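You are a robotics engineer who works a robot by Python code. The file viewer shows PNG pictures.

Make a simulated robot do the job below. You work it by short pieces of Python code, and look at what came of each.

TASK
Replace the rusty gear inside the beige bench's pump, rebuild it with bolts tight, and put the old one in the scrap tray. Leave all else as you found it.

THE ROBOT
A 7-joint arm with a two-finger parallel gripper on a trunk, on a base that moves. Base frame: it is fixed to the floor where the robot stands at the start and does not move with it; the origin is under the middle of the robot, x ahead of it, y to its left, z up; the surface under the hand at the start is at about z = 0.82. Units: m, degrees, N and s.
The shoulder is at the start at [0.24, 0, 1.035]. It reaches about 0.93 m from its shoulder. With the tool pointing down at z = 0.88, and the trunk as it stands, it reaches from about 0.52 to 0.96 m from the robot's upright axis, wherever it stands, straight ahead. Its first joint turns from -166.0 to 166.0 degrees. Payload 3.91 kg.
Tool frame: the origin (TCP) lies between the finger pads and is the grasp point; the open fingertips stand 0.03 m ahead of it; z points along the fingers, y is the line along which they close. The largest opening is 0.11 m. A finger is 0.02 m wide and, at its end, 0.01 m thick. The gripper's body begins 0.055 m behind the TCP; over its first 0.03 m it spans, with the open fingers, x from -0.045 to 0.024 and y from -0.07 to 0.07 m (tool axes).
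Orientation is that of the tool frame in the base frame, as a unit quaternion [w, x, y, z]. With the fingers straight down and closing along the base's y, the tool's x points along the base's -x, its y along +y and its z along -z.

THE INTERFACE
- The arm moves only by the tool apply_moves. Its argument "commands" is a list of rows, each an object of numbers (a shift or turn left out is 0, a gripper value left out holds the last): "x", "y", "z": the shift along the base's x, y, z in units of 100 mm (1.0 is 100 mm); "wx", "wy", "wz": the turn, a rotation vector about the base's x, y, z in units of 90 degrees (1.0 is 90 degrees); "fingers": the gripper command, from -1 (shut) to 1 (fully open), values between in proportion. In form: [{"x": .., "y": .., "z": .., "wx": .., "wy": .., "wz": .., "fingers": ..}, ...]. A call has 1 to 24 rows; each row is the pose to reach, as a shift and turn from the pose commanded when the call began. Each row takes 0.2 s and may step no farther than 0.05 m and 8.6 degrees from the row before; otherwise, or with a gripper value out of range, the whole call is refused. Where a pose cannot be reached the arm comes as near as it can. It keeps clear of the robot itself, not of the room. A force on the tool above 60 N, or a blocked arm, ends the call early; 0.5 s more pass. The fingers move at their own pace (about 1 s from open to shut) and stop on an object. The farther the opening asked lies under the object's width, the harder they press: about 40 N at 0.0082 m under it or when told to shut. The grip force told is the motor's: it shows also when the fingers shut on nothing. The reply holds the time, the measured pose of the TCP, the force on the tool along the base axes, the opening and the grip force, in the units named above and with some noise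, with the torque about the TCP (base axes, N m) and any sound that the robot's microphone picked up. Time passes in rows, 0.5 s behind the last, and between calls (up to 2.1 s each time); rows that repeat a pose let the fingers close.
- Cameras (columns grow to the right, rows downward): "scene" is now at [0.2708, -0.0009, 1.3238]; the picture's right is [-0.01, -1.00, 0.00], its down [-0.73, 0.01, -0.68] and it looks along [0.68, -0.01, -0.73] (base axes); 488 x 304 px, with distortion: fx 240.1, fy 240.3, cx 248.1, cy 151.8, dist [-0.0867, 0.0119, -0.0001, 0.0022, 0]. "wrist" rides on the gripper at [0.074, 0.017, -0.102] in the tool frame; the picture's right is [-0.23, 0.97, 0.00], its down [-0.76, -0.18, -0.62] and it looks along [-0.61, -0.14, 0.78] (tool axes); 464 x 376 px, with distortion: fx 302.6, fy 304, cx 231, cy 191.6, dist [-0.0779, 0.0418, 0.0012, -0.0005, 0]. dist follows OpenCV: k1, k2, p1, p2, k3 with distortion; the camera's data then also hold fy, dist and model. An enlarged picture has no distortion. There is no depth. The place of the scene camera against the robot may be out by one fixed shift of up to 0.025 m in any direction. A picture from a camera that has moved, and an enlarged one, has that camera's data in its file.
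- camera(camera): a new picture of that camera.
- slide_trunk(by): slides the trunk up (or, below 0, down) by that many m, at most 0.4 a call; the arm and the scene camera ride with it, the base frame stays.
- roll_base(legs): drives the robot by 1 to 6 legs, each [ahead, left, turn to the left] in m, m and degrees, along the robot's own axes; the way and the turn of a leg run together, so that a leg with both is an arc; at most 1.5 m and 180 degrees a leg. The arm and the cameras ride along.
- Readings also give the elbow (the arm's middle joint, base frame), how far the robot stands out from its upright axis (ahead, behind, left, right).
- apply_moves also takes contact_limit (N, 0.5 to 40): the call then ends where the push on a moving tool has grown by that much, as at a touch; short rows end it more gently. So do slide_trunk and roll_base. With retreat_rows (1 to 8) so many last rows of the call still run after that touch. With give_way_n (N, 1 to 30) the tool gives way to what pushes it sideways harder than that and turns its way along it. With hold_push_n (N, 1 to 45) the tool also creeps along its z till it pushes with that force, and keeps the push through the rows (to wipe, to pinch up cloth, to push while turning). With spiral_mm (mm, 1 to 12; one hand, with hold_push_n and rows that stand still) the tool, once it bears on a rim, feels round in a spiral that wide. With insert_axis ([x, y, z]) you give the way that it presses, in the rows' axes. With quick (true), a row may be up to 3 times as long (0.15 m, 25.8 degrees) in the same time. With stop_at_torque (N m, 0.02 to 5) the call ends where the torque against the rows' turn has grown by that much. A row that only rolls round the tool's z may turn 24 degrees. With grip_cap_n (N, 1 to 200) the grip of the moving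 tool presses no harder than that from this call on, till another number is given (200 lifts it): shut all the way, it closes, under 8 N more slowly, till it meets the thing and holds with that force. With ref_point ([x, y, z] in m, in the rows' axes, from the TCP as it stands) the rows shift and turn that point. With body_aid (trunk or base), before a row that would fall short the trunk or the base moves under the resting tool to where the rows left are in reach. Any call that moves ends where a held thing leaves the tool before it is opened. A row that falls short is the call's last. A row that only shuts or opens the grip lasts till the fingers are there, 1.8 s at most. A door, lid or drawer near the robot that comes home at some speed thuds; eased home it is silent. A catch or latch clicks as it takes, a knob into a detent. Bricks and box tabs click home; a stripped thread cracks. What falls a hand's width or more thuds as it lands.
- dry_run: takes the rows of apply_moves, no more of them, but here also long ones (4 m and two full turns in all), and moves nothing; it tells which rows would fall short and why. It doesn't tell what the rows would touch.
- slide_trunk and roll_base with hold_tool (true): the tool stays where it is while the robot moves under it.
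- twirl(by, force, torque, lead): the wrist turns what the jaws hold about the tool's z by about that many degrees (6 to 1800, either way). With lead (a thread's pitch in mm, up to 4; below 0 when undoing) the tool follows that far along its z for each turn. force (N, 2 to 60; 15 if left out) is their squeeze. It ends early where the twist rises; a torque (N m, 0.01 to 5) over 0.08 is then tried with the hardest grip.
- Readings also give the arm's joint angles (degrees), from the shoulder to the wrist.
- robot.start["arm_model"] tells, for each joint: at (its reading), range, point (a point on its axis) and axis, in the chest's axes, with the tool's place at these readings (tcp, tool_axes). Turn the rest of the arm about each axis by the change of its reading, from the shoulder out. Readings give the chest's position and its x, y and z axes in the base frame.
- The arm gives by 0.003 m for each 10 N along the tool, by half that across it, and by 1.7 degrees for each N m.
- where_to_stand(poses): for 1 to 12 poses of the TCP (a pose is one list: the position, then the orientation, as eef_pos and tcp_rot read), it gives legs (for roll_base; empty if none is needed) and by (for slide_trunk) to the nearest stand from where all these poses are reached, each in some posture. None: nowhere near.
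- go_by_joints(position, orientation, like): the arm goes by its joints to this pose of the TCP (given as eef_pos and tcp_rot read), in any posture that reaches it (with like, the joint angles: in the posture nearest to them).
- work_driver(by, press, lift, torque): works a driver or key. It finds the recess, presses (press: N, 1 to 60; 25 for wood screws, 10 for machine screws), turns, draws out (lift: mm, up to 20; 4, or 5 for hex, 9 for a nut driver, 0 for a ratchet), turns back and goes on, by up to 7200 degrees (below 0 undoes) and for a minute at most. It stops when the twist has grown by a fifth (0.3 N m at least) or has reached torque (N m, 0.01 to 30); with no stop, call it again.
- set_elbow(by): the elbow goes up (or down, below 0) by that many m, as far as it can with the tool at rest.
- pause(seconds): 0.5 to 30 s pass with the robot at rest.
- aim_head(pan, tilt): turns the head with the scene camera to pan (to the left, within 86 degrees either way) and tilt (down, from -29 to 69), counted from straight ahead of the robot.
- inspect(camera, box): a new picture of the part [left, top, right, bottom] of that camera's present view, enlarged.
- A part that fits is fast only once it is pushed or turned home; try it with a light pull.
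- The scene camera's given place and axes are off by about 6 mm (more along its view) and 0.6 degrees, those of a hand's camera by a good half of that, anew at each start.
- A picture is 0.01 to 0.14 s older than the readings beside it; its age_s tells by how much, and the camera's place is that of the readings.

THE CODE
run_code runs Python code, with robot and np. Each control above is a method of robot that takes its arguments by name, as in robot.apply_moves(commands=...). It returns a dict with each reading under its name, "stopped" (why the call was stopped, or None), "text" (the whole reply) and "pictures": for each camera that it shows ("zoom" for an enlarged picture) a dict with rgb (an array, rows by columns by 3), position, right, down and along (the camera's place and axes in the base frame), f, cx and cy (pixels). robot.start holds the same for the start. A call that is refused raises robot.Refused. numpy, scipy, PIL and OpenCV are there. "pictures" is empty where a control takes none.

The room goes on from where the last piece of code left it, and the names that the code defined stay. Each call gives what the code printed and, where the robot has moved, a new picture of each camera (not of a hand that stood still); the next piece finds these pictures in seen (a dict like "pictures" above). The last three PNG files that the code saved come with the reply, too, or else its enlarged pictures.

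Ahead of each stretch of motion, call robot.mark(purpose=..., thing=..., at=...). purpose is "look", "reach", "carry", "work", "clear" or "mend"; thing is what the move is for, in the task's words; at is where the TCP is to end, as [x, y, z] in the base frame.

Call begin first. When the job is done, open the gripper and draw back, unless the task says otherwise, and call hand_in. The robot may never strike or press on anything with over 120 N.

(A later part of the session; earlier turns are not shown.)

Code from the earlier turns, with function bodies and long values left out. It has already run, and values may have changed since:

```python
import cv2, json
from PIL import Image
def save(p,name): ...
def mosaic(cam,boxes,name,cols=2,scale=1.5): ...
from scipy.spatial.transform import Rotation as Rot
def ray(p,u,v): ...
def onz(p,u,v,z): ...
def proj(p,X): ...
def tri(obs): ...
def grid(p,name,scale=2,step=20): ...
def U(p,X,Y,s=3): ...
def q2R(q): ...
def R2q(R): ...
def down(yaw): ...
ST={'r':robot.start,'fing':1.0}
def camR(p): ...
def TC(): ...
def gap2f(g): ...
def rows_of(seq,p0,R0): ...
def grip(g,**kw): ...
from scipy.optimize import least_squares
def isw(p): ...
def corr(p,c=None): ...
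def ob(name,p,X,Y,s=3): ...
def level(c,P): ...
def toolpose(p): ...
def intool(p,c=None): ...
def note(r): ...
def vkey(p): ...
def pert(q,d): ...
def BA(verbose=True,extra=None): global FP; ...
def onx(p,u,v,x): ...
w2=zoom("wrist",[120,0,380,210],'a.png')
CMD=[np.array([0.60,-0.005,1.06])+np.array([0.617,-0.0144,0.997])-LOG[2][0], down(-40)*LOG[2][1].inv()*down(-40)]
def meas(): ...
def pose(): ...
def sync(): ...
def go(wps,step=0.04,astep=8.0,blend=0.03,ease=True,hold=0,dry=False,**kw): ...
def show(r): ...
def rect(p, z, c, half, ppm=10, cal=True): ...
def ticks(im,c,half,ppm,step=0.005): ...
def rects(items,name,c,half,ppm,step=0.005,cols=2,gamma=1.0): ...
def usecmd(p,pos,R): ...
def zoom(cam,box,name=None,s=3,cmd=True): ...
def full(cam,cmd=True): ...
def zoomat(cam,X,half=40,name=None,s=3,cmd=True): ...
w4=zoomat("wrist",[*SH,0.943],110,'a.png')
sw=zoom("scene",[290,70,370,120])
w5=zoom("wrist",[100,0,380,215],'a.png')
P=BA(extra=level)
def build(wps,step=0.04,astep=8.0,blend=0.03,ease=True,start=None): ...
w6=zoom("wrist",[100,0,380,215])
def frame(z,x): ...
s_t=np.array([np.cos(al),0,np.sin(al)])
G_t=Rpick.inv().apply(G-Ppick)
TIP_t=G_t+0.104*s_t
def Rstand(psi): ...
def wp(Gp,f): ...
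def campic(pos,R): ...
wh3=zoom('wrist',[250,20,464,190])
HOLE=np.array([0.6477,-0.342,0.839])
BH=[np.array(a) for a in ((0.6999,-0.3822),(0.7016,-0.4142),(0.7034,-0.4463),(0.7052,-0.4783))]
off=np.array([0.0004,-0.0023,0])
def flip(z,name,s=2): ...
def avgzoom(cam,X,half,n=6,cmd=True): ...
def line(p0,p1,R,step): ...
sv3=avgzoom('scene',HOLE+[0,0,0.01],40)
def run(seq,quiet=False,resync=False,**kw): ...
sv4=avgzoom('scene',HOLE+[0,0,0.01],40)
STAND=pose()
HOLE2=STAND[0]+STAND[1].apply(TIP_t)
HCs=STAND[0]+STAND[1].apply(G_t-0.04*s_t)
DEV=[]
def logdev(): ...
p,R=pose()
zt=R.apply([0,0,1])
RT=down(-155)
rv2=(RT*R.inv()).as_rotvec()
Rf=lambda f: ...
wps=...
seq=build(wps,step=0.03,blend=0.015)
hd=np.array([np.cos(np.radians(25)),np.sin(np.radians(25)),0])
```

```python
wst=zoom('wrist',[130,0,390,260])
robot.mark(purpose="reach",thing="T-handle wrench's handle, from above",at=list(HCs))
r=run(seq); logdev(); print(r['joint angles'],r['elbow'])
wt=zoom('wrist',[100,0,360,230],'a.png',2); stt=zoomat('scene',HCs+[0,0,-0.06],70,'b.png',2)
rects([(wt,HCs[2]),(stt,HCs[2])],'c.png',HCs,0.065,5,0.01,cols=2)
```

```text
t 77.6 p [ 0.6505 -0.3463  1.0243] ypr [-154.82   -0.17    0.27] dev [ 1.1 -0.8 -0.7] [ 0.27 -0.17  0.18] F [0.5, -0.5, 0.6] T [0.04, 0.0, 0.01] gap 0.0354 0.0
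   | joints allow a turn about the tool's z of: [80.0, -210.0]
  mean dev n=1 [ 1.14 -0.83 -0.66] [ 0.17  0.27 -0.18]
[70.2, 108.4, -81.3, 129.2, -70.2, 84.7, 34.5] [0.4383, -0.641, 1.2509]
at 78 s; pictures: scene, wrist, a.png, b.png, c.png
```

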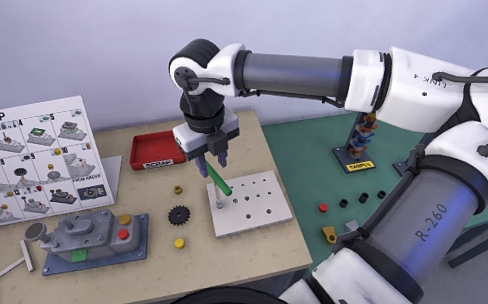

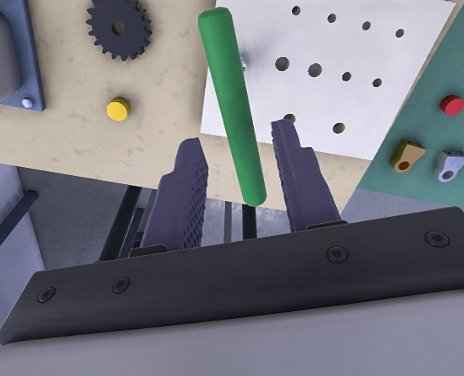

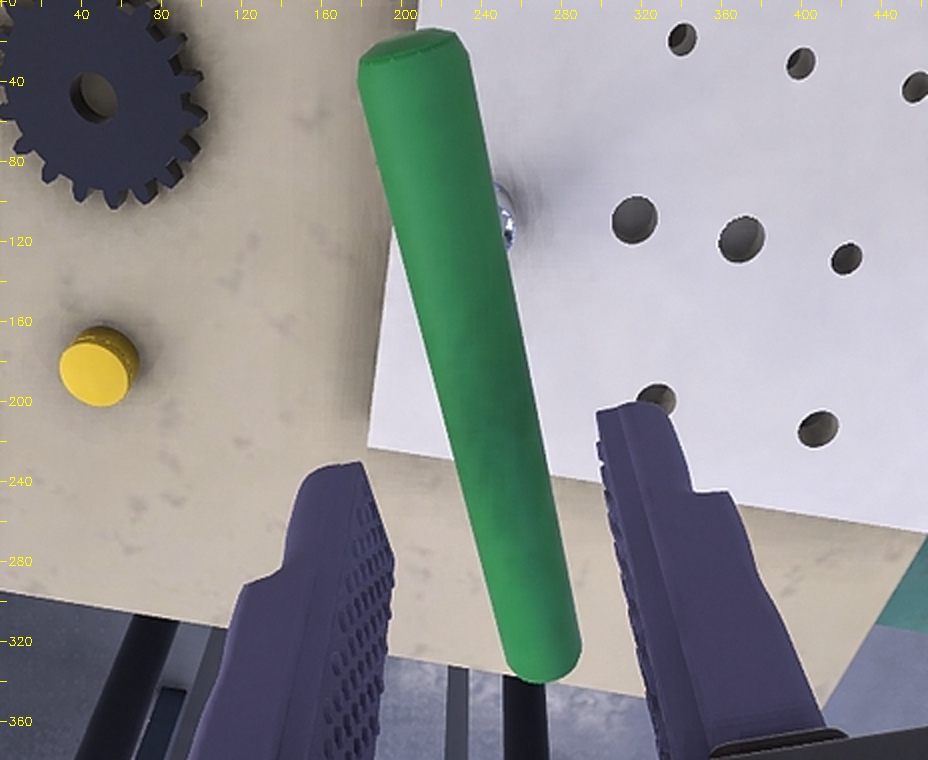

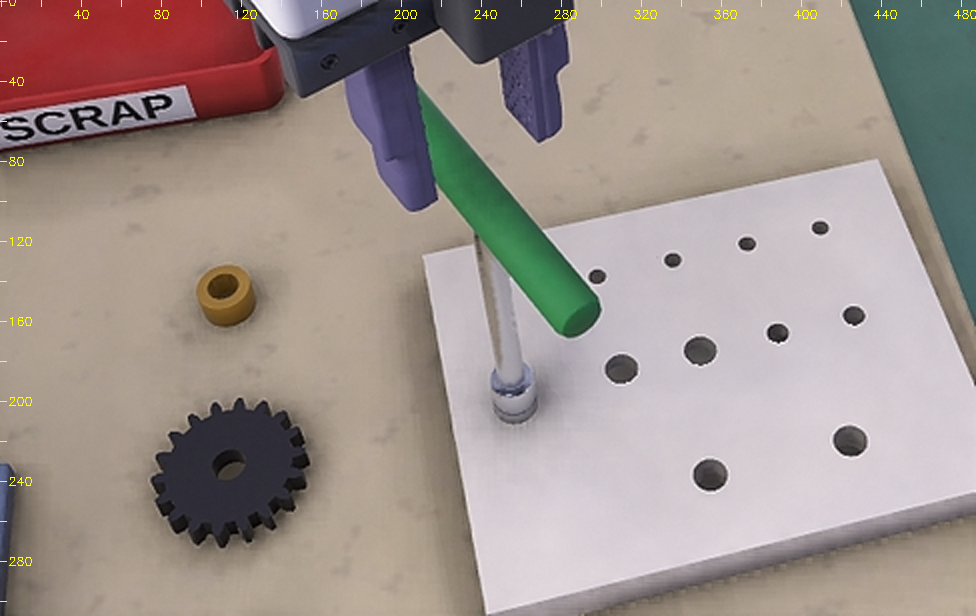

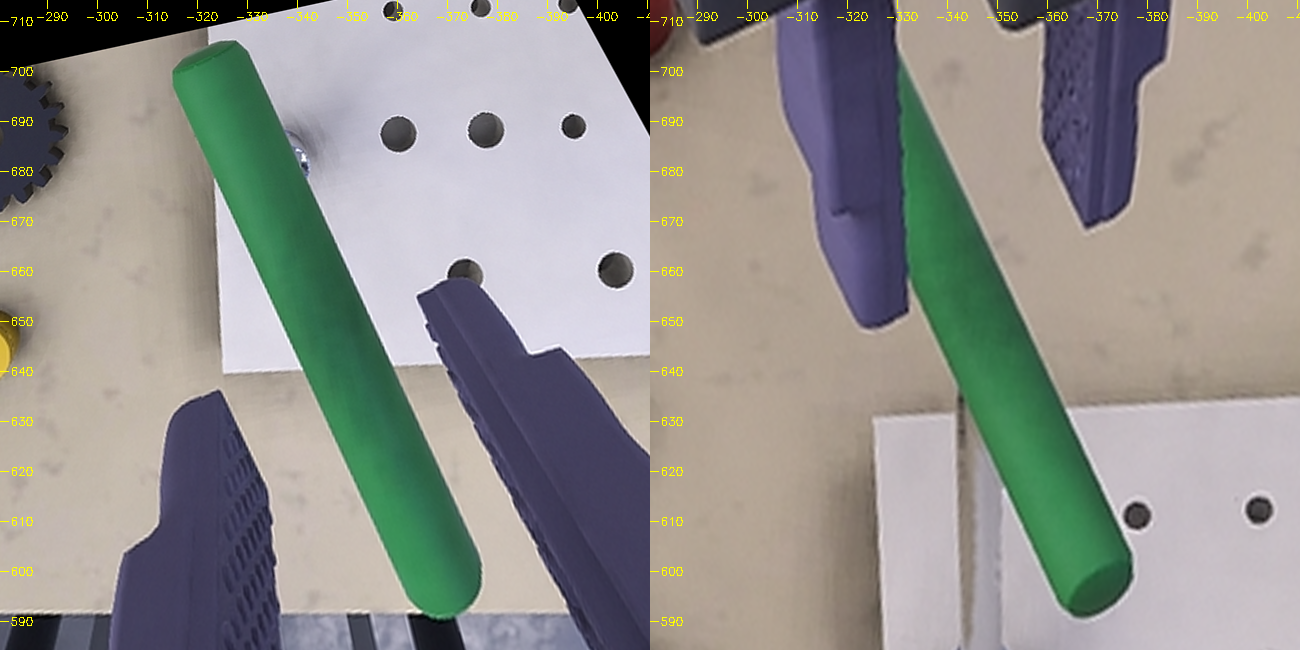

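```python
from scipy.ndimage import map_coordinates, gaussian_filter
def circ(p,z,c,r,search=0.0015,sign=0,chan=None,arc=None,it=3,dbg=False,q=None):
    # fit a horizontal circle at height z; sign=+1: brighter outside
    q=corr(p) if q is None else q
    im=np.asarray(p['rgb'],float); g=im.mean(2) if chan is None else im@np.array(chan,float)
    g=gaussian_filter(g,0.8); c=np.array(c[:2],float)
    th=np.radians(np.arange(0,360,4)) if arc is None else np.radians(np.concatenate([np.arange(a,b,3) for a,b in arc]))
    for k in range(it):
        rr=r+np.linspace(-search,search,61)
        X=np.stack([c[0]+np.outer(np.cos(th),rr),c[1]+np.outer(np.sin(th),rr),np.full((len(th),len(rr)),z)],-1)
        uv=proj(q,X); v=map_coordinates(g,[uv[...,1],uv[...,0]],order=1,cval=np.nan); d=np.gradient(v,axis=1)
        d=np.abs(d) if sign==0 else d*sign
        ok=~np.isnan(d).any(1); d=np.nan_to_num(d); j=d.argmax(1); w=d.max(1); ok&=w>0.3*np.median(w[ok])
        E=X[np.arange(len(th)),j,:2][ok]
        s=least_squares(lambda x:np.linalg.norm(E-x[:2],axis=1)-x[2],[*c,r],loss='cauchy',f_scale=0.0001,x_scale=1e-3)
        c,r=s.x[:2],s.x[2]; search=max(search*0.6,0.0005)
    return c,r,float(np.median(np.abs(s.fun)))
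H0={'big':(0.6477,-0.342,0.0085),'b0':(*BH[0],0.0036),'b1':(*BH[1],0.0036),'b2':(*BH[2],0.0036),'b3':(*BH[3],0.0036),'m0':(0.655,-0.3847,0.0065),'m1':(0.6568,-0.4167,0.0065),'d0':(0.6586,-0.4487,0.0045),'d1':(0.6604,-0.4807,0.0045),'g0':(0.6037,-0.4097,0.0065),'g1':(0.6067,-0.4646,0.0065)}
HM={}
for k,v in H0.items():
    c,r_,e=circ(wh3,0.839,v[:2],v[2],sign=1); HM[k]=(c,r_); print(k,c,round(r_*2000,2),round(e*1000,3))
def holder_fit(p,keys,guess,z=0.839):
    A=[];B=[]
    for k in keys:
        c,r_,e=circ(p,z,HM[k][0]+guess,HM[k][1],search=0.0025,sign=1,it=4); A.append(HM[k][0]);B.append(c); print('  ',k,((c-HM[k][0])*1000).round(2),round(r_*2000,2),round(e*1000,3))
    A=np.array(A);B=np.array(B); a=A-A.mean(0); b=B-B.mean(0)
    th=np.arctan2((a[:,0]*b[:,1]-a[:,1]*b[:,0]).sum(),(a*b).sum()); sc=np.sqrt((b*b).sum()/(a*a).sum()); M=np.array([[np.cos(th),-np.sin(th)],[np.sin(th),np.cos(th)]])
    print('  rot',np.degrees(th),'scale',sc)
    return {k:B.mean(0)+M@(v[0]-A.mean(0)) for k,v in HM.items()}
wt2=zoom('wrist',[250,0,430,146])
HN=holder_fit(wt2,['b0','b1','b2','b3','m0','m1','d0','d1','g1'],np.array([0.001,-0.003])); print(HN['big'])
# handle silhouette
im=np.asarray(wt['rgb'],float); m=((im[...,1]-im[...,0])>25)&((im[...,1]-im[...,2])>12)
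n,lab,st_,ce=cv2.connectedComponentsWithStats(m.astype(np.uint8)); m=lab==1+np.argmax(st_[1:,4])
cnt=max(cv2.findContours(m.astype(np.uint8),cv2.RETR_EXTERNAL,cv2.CHAIN_APPROX_NONE)[0],key=len)[:,0].astype(float)
def hull_of(q,c,yaw,L,rad,pitch=0,ch=0.0012):
    d=np.array([np.cos(yaw)*np.cos(pitch),np.sin(yaw)*np.cos(pitch),np.sin(pitch)]); e1=np.array([-np.sin(yaw),np.cos(yaw),0]); e2=np.cross(d,e1); t=np.linspace(0,2*np.pi,48)
    ring=np.outer(np.cos(t),e1)+np.outer(np.sin(t),e2)
    Pn=np.vstack([c+s*d*(L/2-a)+ring*(rad-b) for s in(-1,1) for a,b in((ch,0),(0,ch))])
    return cv2.convexHull(proj(q,Pn).astype(np.float32))
q=corr(wt)
def f(x):
    h=hull_of(q,x[:3],x[3],x[4],0.008); return np.array([cv2.pointPolygonTest(h,(float(u),float(v)),True)-0.5 for u,v in cnt[::3]])
s=least_squares(f,[*HCs,np.radians(24),0.114],x_scale=[1e-3]*3+[1e-2,1e-3],diff_step=1e-4,loss='soft_l1'); print(s.x,np.degrees(s.x[3]),np.std(s.fun))
s2_=least_squares(lambda x:f([x[0],x[1],0.9700,x[2],x[3]]),[*HCs[:2],np.radians(24),0.114],x_scale=[1e-3]*2+[1e-2,1e-3],diff_step=1e-4,loss='soft_l1'); print(s2_.x,np.degrees(s2_.x[2]),np.std(s2_.fun))
```

```text
big [ 0.6475 -0.3418] 16.8 0.185
b0 [ 0.6998 -0.3822] 7.08 0.113
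b1 [ 0.7017 -0.4142] 7.16 0.09
b2 [ 0.7035 -0.4463] 7.2 0.07
b3 [ 0.7053 -0.4784] 7.25 0.06
m0 [ 0.655  -0.3847] 12.86 0.15
m1 [ 0.6569 -0.4167] 12.9 0.119
d0 [ 0.6587 -0.4487] 8.74 0.106
d1 [ 0.6606 -0.4808] 8.66 0.101
g0 [ 0.6037 -0.4096] 12.79 0.162
g1 [ 0.6069 -0.4646] 12.74 0.124
   b0 [ 0.93 -4.33] 7.22 0.056
   b1 [ 0.49 -4.22] 7.25 0.037
   b2 [ 0.11 -4.12] 7.21 0.063
   b3 [-0.36 -4.03] 7.25 0.062
   m0 [ 0.85 -3.76] 12.97 0.065
   m1 [ 0.3  -3.71] 12.98 0.061
   d0 [-0.13 -3.68] 8.79 0.056
   d1 [-0.56 -3.58] 8.81 0.095
   g1 [-0.8 -3.2] 12.91 0.084
  rot -0.7500635468951361 scale 1.0012705669466273
[ 0.6488 -0.3454]
[ 0.6512 -0.3453  0.9725  0.4294  0.1154] 24.60522153800752 0.4890457740371556
[ 0.6499 -0.3456  0.4294  0.1174] 24.600317124906926 0.5104399758399428
at 78 s; pictures: 277_zoom.png
```

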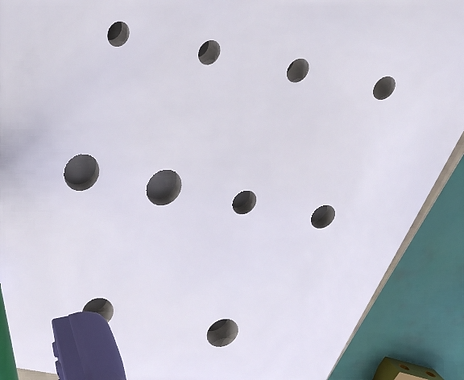

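```python
WG=np.array([0.6495,-0.3455,0.9700]); RW=down(-155.4)
r=go([(WG+[0,0,0.03],RW,None),(WG,RW,None)],step=0.02,blend=0); logdev()
r=grip(0.0); logdev()
wk0=zoom('wrist',[170,20,310,135],'a.png',2)
robot.mark(purpose="carry",thing="T-handle wrench to the pump's front right bolt",at=[0.5838,-0.0774,1.065])
r=go([(WG+[0,0,0.024],RW,None)],step=0.005,contact_limit=6); logdev()
wk1=zoom('wrist',[170,20,310,135],'b.png',2); sk1=zoomat('scene',[*WG[:2],0.90],60,'c.png',2)
```

```text
t 78.8 p [ 0.6506 -0.3456  0.97  ] ypr [-155.51    0.18    0.31] dev [ 1.1 -0.1 -0. ] [ 0.31  0.19 -0.11] F [0.0, -0.8, 0.1] T [-0.04, 0.01, -0.01] gap 0.0354 0.1
   | joints allow a turn about the tool's z of: [140.0, -210.0]
  mean dev n=2 [ 1.12 -0.48 -0.34] [ 0.27  0.12 -0.03]
t 79.8 p [ 0.6506 -0.3457  0.9699] ypr [-155.51    0.16    0.2 ] dev [ 1.1 -0.2 -0.1] [ 0.2   0.16 -0.11] F [0.2, 0.6, -0.2] T [0.01, -0.01, -0.01] gap 0.0158 40.2
   | mean force: [0.08, -0.28, 0.19] | joints allow a turn about the tool's z of: [140.0, -210.0]
  mean dev n=3 [ 1.12 -0.4  -0.27] [0.26 0.06 0.02]
t 81.3 p [ 0.6502 -0.3449  0.992 ] ypr [-155.51    0.18    0.31] dev [ 0.7  0.6 -2. ] [ 0.31  0.19 -0.11] F [-0.1, 0.2, -1.6] T [0.0, -0.03, 0.03] gap 0.0158 39.4
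   | joints allow a turn about the tool's z of: [120.0, -210.0]
  mean dev n=4 [ 1.02 -0.16 -0.71] [0.29 0.03 0.04]
at 81 s; pictures: scene, wrist, a.png, b.png, c.png
```

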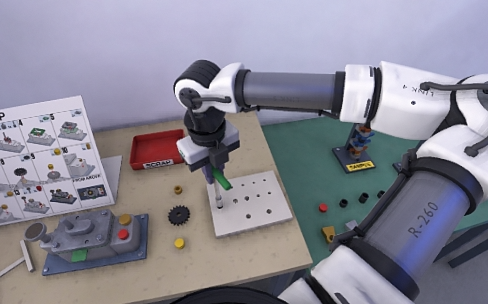

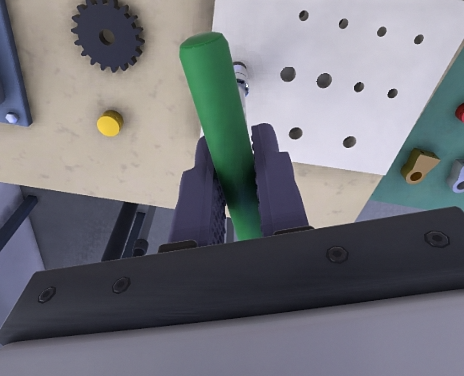

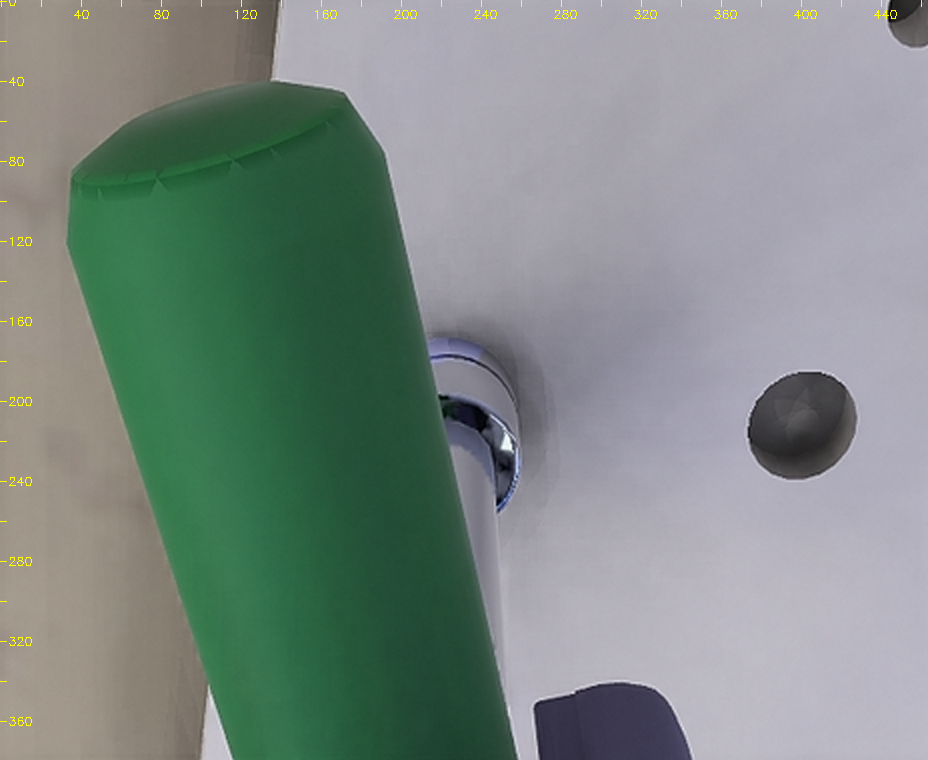

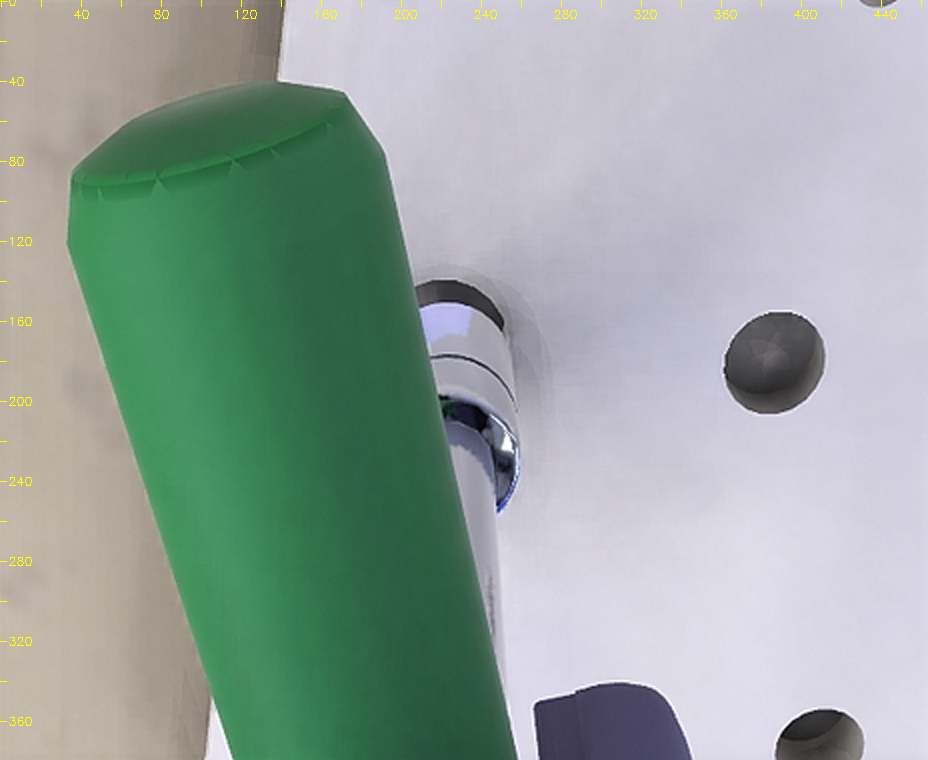

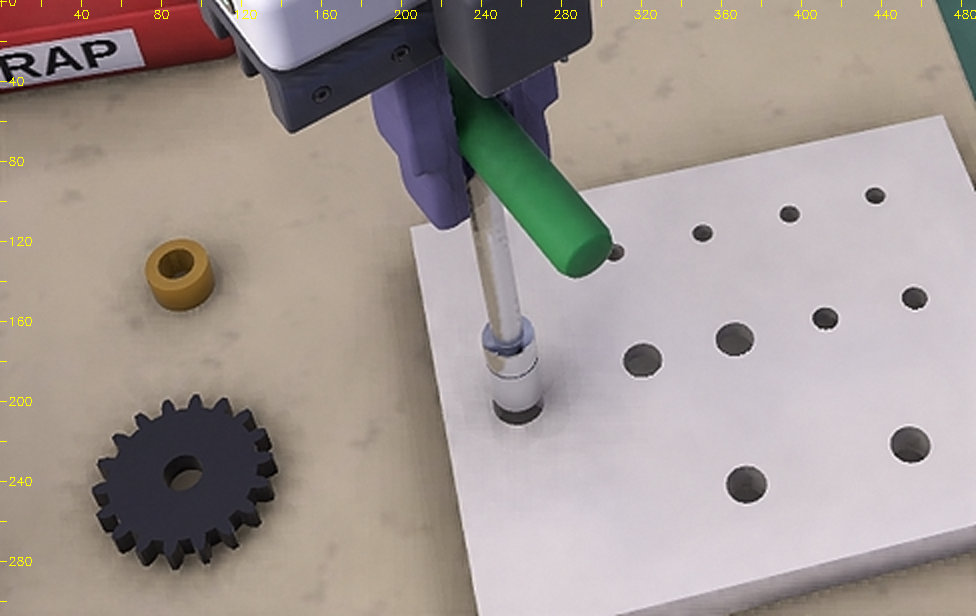

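```python
qt=intool(wk1)
for z,a,b in ((0.145,(420,309),(503,329)),):
    print(onz(*U(qt,*a,2),z),onz(*U(qt,*b,2),z),onz(*U(qt,452,301,2),z))
print(circ(wk1,0.145,[0,0],0.008,q=qt,arc=[(-15,60)],sign=-1,search=0.001))
BO={k:P['bolt'+k].copy() for k in ('FR','BR','BL','FL')}
r=go([(WG+[-0.005,0.02,0.085],RW,None),([0.59,-0.13,1.085],RW,None),([*BO['FR'][:2],1.08],RW,None)],step=0.04); logdev(); print(r['joint angles'],r['elbow'])
wb=zoom('wrist',[100,0,360,211],'a.png',3)
sb=zoomat('scene',BO['FR'],60,'b.png',2)
```

```text
[ 0.0074 -0.0006  0.145 ] [0.0028 0.009  0.145 ] [0.0075 0.0035 0.145 ]
(array([-0.0005,  0.001 ]), np.float64(0.008220800171223267), 2.165980608128358e-05)
t 83.6 p [ 0.585  -0.076   1.0794] ypr [-155.51   -0.02   -0.11] dev [ 1.2  1.4 -0.6] [-0.11 -0.02 -0.11] F [-0.1, 0.0, -1.2] T [-0.02, 0.03, 0.0] gap 0.0158 39.8
   | joints allow a turn about the tool's z of: [100.0, -250.0]
  mean dev n=5 [ 1.05  0.16 -0.69] [0.21 0.02 0.06]
[23.8, 109.5, -75.8, 120.4, -66.1, 91.8, 75.1] [0.611, -0.4343, 1.2564]
at 84 s; pictures: scene, wrist, a.png, b.png
```

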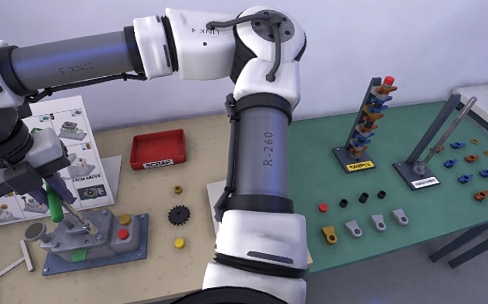

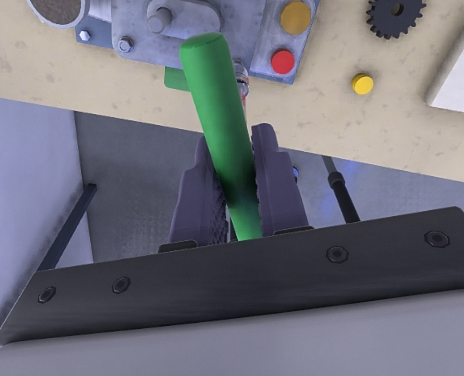

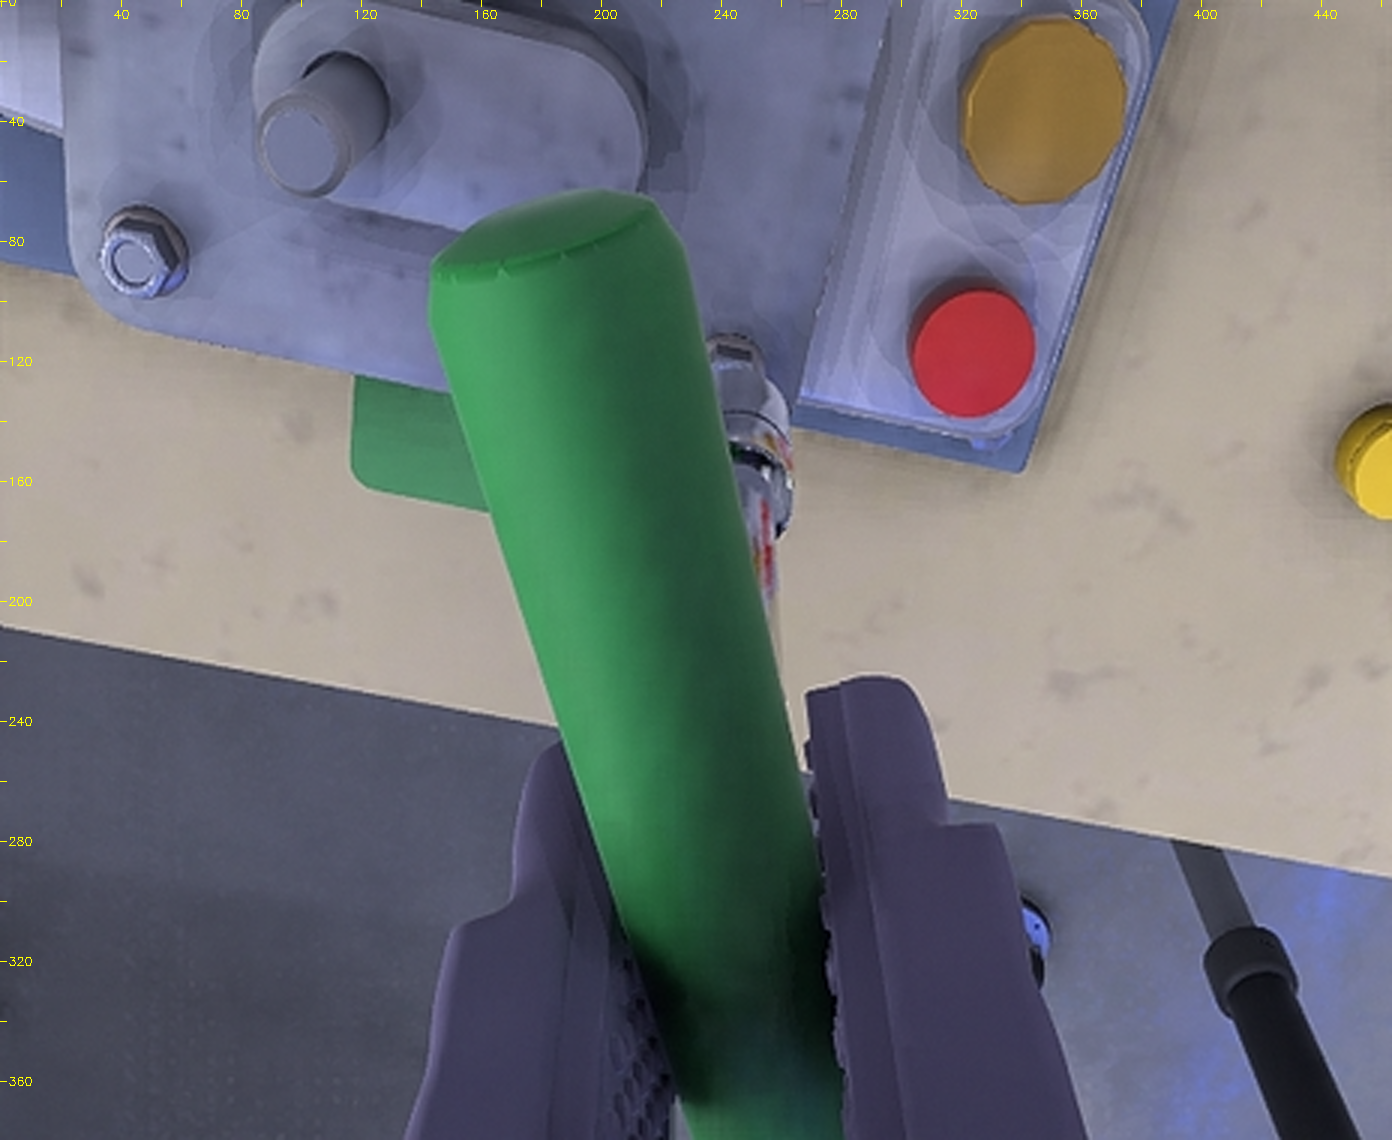

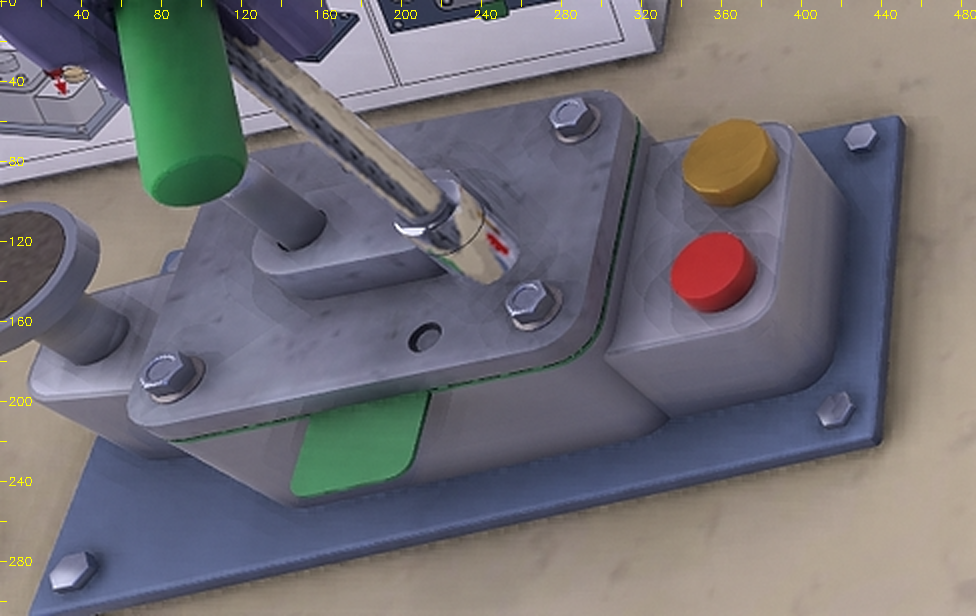

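```python
q=corr(wb)
for k,a in {'boltFL':(132,262),'shafttop':(300,146),'red':(974,353),'brass':(1046,111)}.items():
    X=onz(*U(q,*a),P[k][2]); print(k,X,((X-P[k])*1000).round(1))
print(circ(wb,P['red'][2],P['red'],0.0098,chan=[1,-0.5,-0.5],sign=-1,arc=[(100,330)]))
wb2=zoomat('wrist',BO['FR'],39,'a.png',2)
print(circ(wb2,0.903,BO['FR'],0.0068,arc=[(0,80)],search=0.002))
```

```text
boltFL [0.5813 0.0203 0.9112] [-2.  -0.4  0. ]
shafttop [ 0.6127 -0.014   0.955 ] [-1.8 -0.5  0. ]
red [ 0.5915 -0.1208  0.8929] [-0.9 -0.8  0. ]
brass [ 0.6296 -0.1207  0.8925] [-0.4 -0.8  0. ]
(array([ 0.5911, -0.1207]), np.float64(0.010868877170289695), 0.00012349846091062877)
(array([ 0.5837, -0.0773]), np.float64(0.004345121137882642), 4.5068668236007865e-05)
at 84 s; pictures: a.png
```

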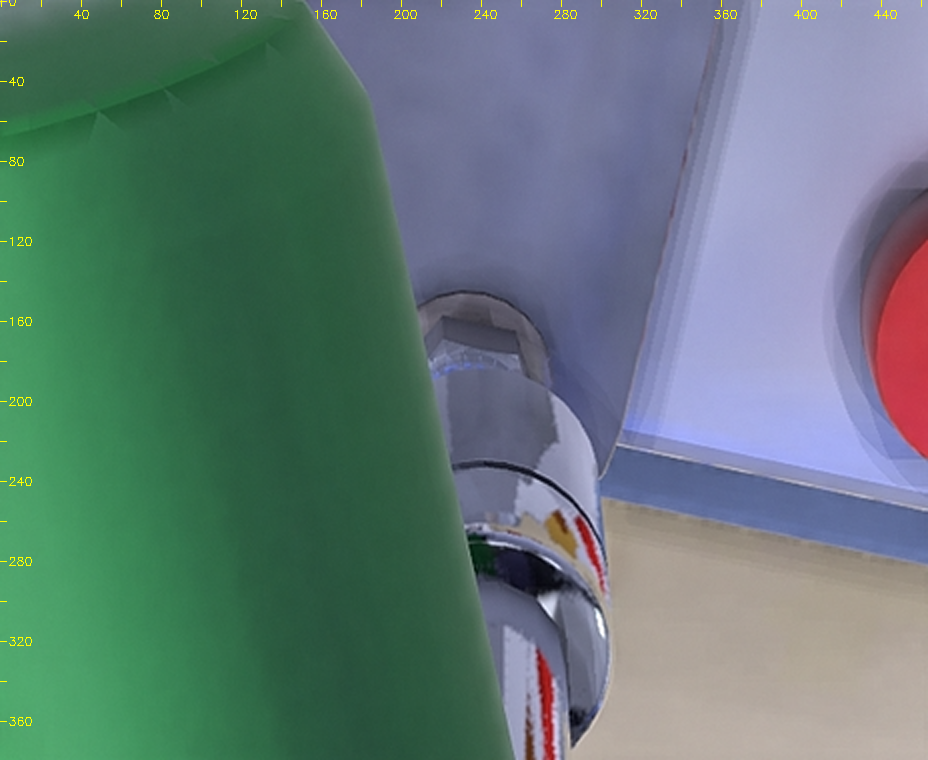

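```python
print('washer w5',circ(w5,0.9035,P['boltFL'],0.0068,arc=[(130,260)],search=0.001,sign=1))
print('washer now',circ(wb2,0.9035,[0.5825,-0.078],0.0066,arc=[(-70,60)],search=0.0008,sign=1))
TIPW=np.array([-0.0005,0.001,0.146])
BO={'FR':np.array([0.5825,-0.0780]),'FL':np.array([0.5816,0.0202]),'BR':np.array([0.6445,-0.0777]),'BL':np.array([0.6437,0.0205])}
ZB=0.9112
def over(b,R,h): return np.r_[b,ZB+h]-R.apply(TIPW)
robot.mark(purpose="work",thing="front right cover bolt: loosen it",at=list(over(BO['FR'],RW,-0.006)))
r=go([(over(BO['FR'],RW,0.005),RW,None)],step=0.01); logdev()
sb=zoomat('scene',[*BO['FR'],0.92],40,'a.png',2)
wb3=zoomat('wrist',[*BO['FR'],0.91],39,'b.png',2)
```

```text
washer w5 (array([0.5838, 0.0209]), np.float64(0.007381462077880847), 6.448505605151887e-05)
washer now (array([ 0.5805, -0.0784]), np.float64(0.008077207040029101), 5.5836950671046305e-05)
t 84.4 p [ 0.5833 -0.0766  1.0612] ypr [-155.51   -0.02   -0.11] dev [ 0.7  0.3 -1. ] [-0.11 -0.02 -0.11] F [-0.3, -0.8, -1.5] T [0.0, 0.01, 0.0] gap 0.0158 40.0
   | joints allow a turn about the tool's z of: [100.0, -250.0]
  mean dev n=6 [ 1.    0.19 -0.73] [0.15 0.01 0.06]
at 84 s; pictures: scene, wrist, a.png, b.png
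```

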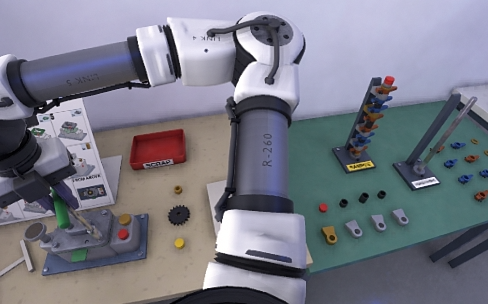

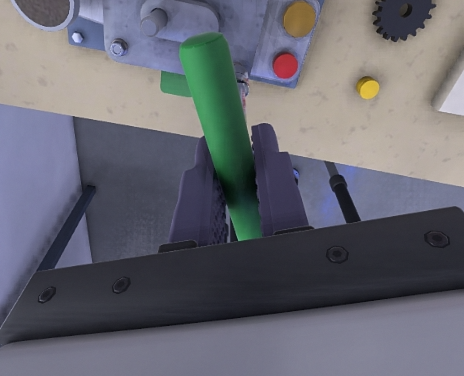

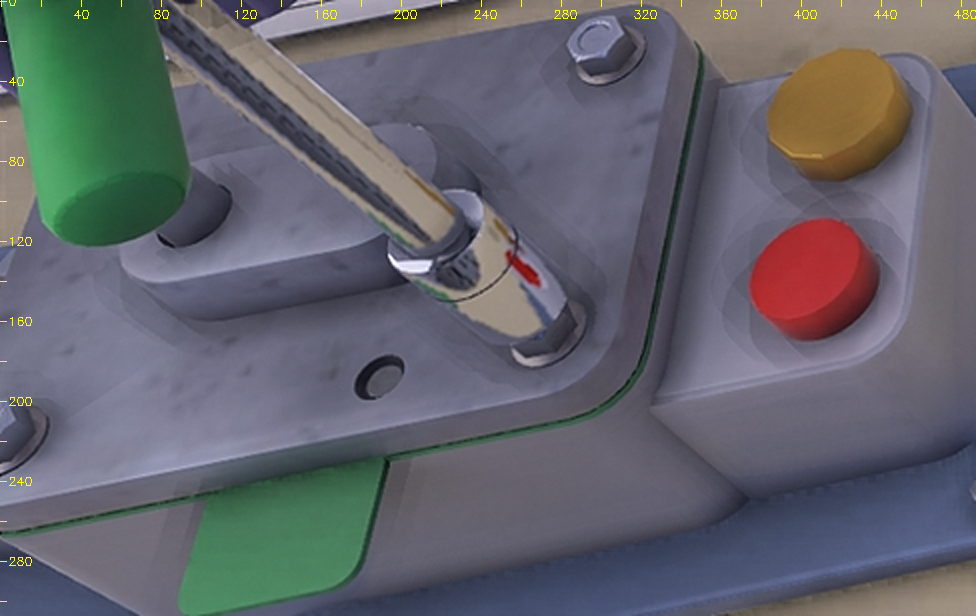

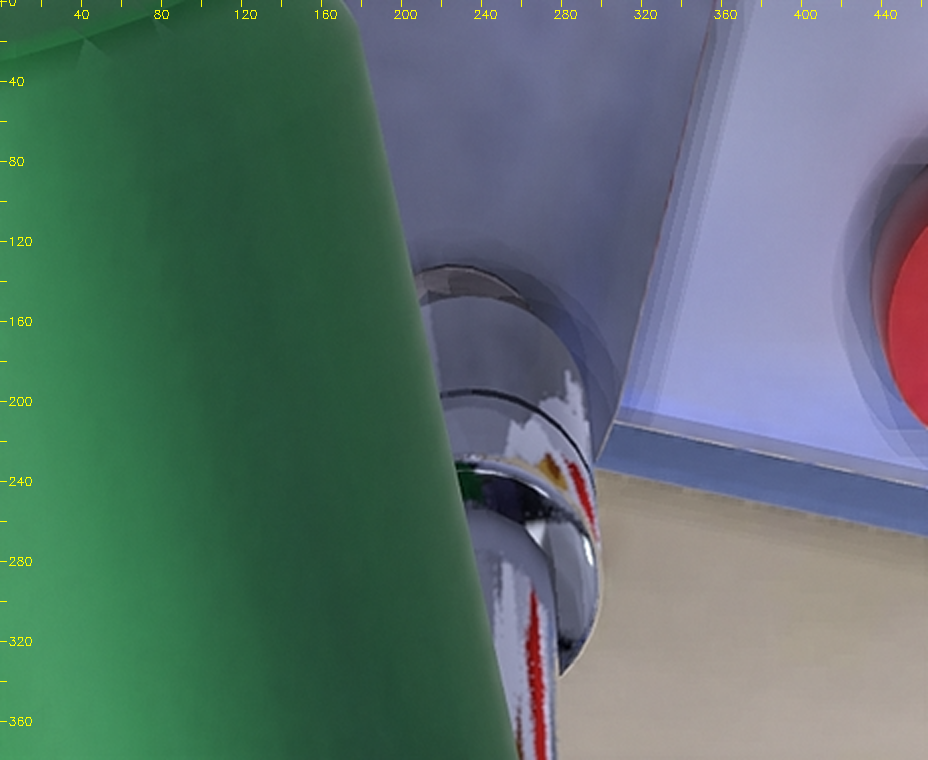

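```python
PRE=pose()
r=note(robot.work_driver(by=-180,press=10,lift=9)); show(r); sync(); print(r['joint angles'])
sb=zoomat('scene',[*BO['FR'],0.92],40,'a.png',2)
wb3=zoom('wrist',[170,20,310,135],'b.png',2)
```

```text
t 147.0 p [ 0.5811 -0.0713  1.0577] ypr [-86.51  -1.19   0.77] dev [-1.5  5.6 -4.5] [-0.05 -1.51 68.88] F [-0.3, -0.1, -1.1] T [-0.04, -0.01, -0.02] gap 0.0158 40.2
   | mean force: [-0.01, -0.05, 2.27] | turned: 0.0 | stopped: the bit has found no recess
[22.5, 105.5, -76.8, 122.9, -71.3, 91.8, 9.1]
at 147 s; pictures: scene, wrist, a.png, b.png
```

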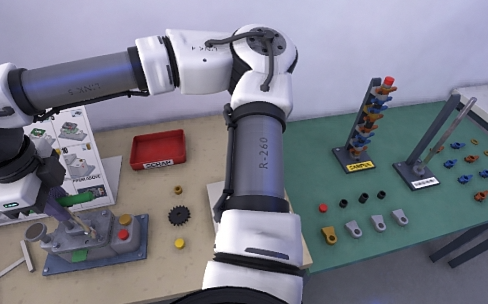

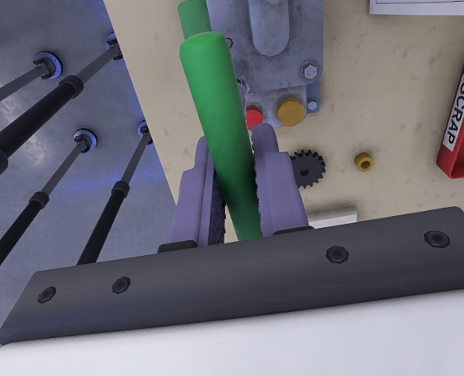

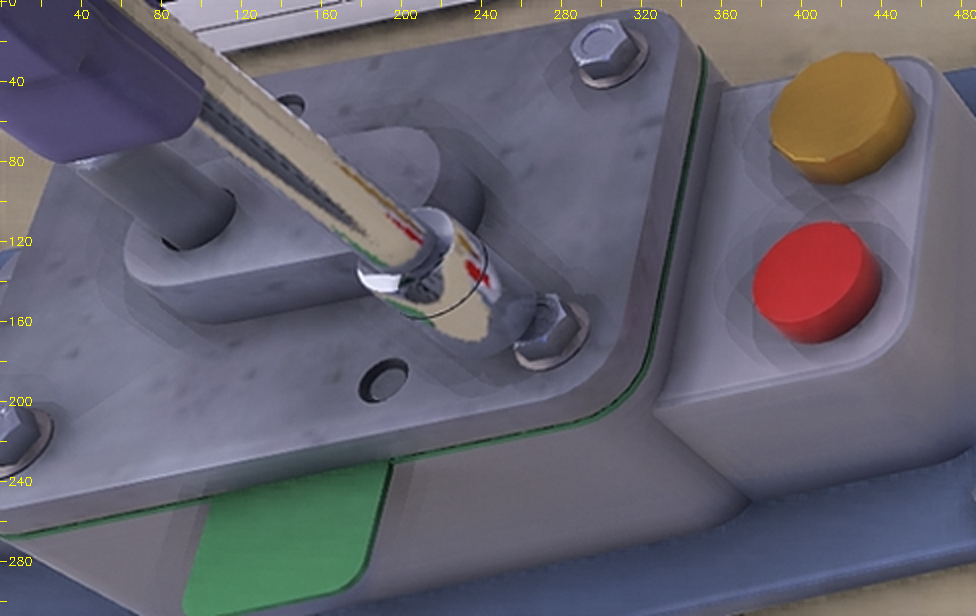

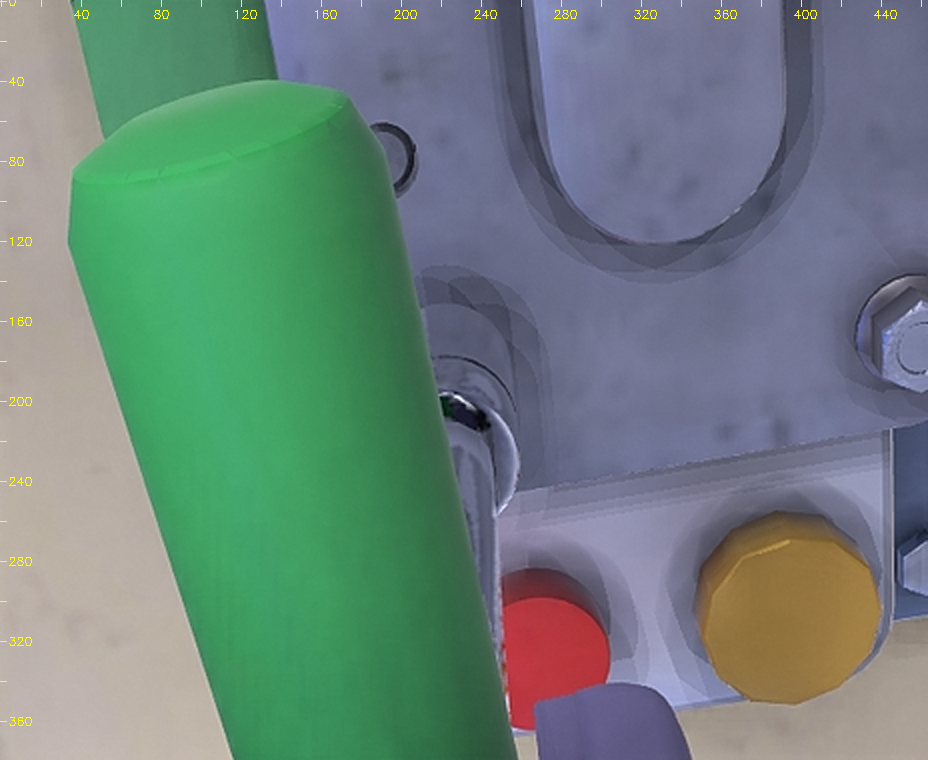

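```python
print(r['text'])
def rectp(p,O,e1,e2,half,ppm,q=None):
    q=corr(p) if q is None else q
    n=int(2*half*1000*ppm); a=(np.arange(n)+.5)/ppm/1000-half
    A,B=np.meshgrid(a,-a); X=np.array(O)+A[...,None]*np.array(e1)+B[...,None]*np.array(e2)
    uv=proj(q,X).astype(np.float32); return cv2.remap(np.asarray(p['rgb']).astype(np.uint8),uv[...,0],uv[...,1],cv2.INTER_CUBIC)
q=corr(sw); O=onz(*U(q,212,570),0.827); hdir=np.array([np.cos(np.radians(8.7)),np.sin(np.radians(8.7)),0])
ims=[rectp(sw,O,-hdir,[0,0,1],0.012,14)]
g=lambda im:(255*(im/255.)**0.7).astype(np.uint8)
ims=[g(i) for i in ims]
for pic,k in ((w5,'boltFR'),(w5,'boltFL'),(w2,'boltBL'),(w4,'boltBR'),(w6,'boltBL'),(w2,'boltFR'),(w2,'boltBR')):
    ims.append(rect(pic,0.9108,P[k],0.012,14))
Image.fromarray(np.vstack([np.hstack(ims[:4]),np.hstack(ims[4:])])).save('a.png')
```

```text
clock: 147.0
eef_pos: [0.5801, -0.0711, 1.0574]
tcp_rot: [0.003, 0.685, 0.728, 0.012]
force: [-0.3, -0.1, -1.1]
mean force: [-0.01, -0.05, 2.27]
ft_torque: [-0.04, -0.01, -0.02]
finger_gap: 0.0158
finger_force: 40.2
joint angles: [22.5, 105.5, -76.8, 122.9, -71.3, 91.8, 9.1]
elbow: [0.6227, -0.4292, 1.237]
trunk travel left (down, up): [-0.647, 0.035]
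robot x, y, heading: [0.0511, -0.3336, 0.2]
stands out: [0.64, 0.34, 0.36, 0.34]
chest position: [0.19, -0.3319, 1.1324]
chest axes: [[1.0, 0.0015, 0.0], [-0.0015, 1.0, 0.0], [0.0, 0.0, 1.0]]
head pan, tilt: [-11.9, 47.0]
turned: 0.0
stopped: the bit has found no recess
at 147 s; pictures: a.png
```

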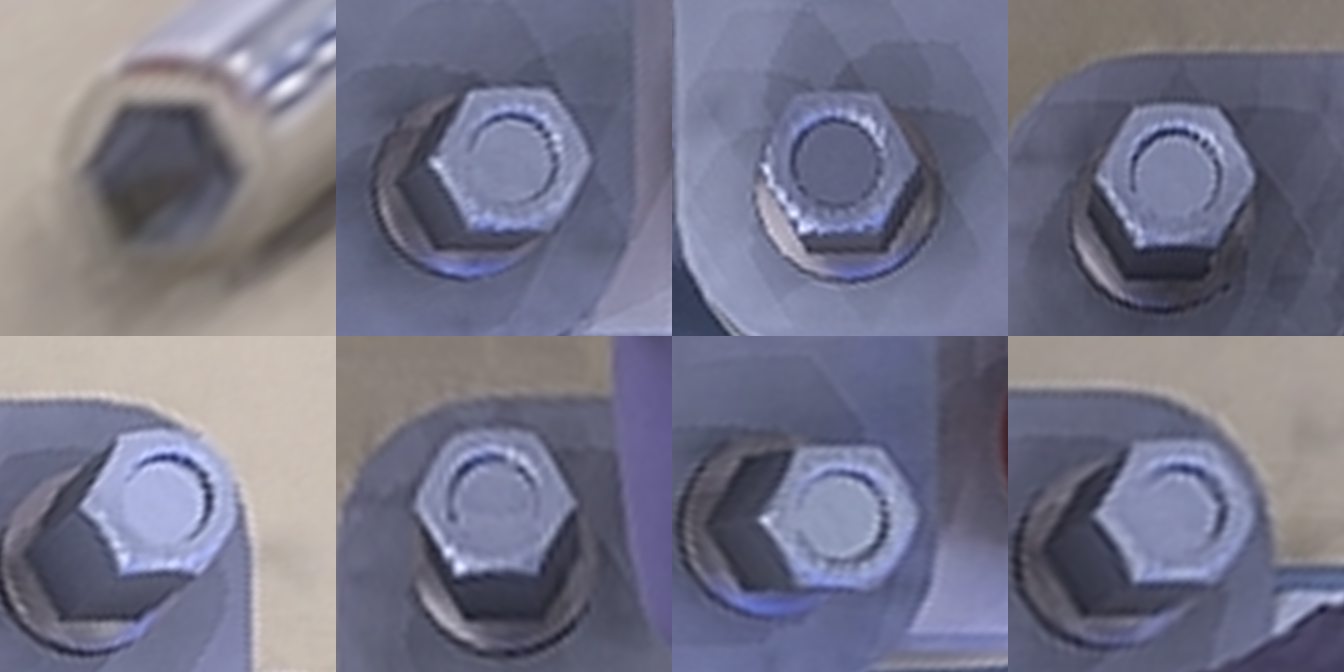

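```python
DEV=[]
robot.mark(purpose="mend",thing="socket back over the front right cover bolt",at=list(over(BO['FR'],down(-90),0.003)))
p,R=pose(); R9=down(-90)
r=go([(p+[0,0,0.005],R,None),(over(BO['FR']+[0.001,0],R9,0.004),R9,None)],step=0.005,blend=0); logdev()
wq=zoom('wrist',[190,0,350,130],'a.png',3)
def ring(p,z,c,r,search=0.001,q=None):
    q=corr(p) if q is None else q
    g=gaussian_filter(np.asarray(p['rgb'],float).mean(2),0.6); c=np.array(c[:2],float); th=np.radians(np.arange(0,360,6))
    best=None
    def score(cx,cy,rr):
        out=0
        for dr,w in ((0,-2),(-0.0005,1),(0.0005,1)):
            X=np.stack([cx+(rr+dr)*np.cos(th),cy+(rr+dr)*np.sin(th),np.full(len(th),z)],-1); uv=proj(q,X)
            out=out+w*map_coordinates(g,[uv[:,1],uv[:,0]],order=1,mode='nearest')
        return np.mean(np.sqrt(np.abs(out)))
    for s,n in ((search,15),(search/6,9)):
        cand=[(score(c[0]+a,c[1]+b,r),a,b) for a in np.linspace(-s,s,n) for b in np.linspace(-s,s,n)]
        m=max(cand); c=c+m[1:]
    return c,m[0]
def cross(im):
    im=im.copy(); n=im.shape[0]//2
    for a,b in (((n-8,n),(n+8,n)),((n,n-8),(n,n+8))): cv2.line(im,a,b,(255,255,0),1)
    return im
def patches(items,name,half=0.012,ppm=14,cols=4):
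    ims=[cross(rect(p,X[2],X,half,ppm)) for p,X in items]
    while len(ims)%cols: ims.append(np.zeros_like(ims[0]))
    Image.fromarray(np.vstack([np.hstack(ims[i:i+cols]) for i in range(0,len(ims),cols)])).save(name)
o=np.array([-0.0003,-0.0006,0])
its=[(zoomat('wrist',P[k]+o,39),P[k]+o) for k in ('boltBR','red','brass','dowelhole')]
patches(its,'b.png',half=0.014,ppm=12)
```

```text
t 148.3 p [ 0.5829 -0.0764  1.0605] ypr [-89.84  -0.    -0.16] dev [ 0.4  1.1 -0.7] [-0.16  0.    0.16] F [-0.7, -0.9, -2.7] T [-0.01, 0.01, 0.0] gap 0.0158 39.2
   | joints allow a turn about the tool's z of: [160.0, -190.0]
  mean dev n=1 [ 0.36  1.12 -0.7 ] [ 0.   -0.16 -0.16]
at 148 s; pictures: scene, wrist, a.png, b.png
```

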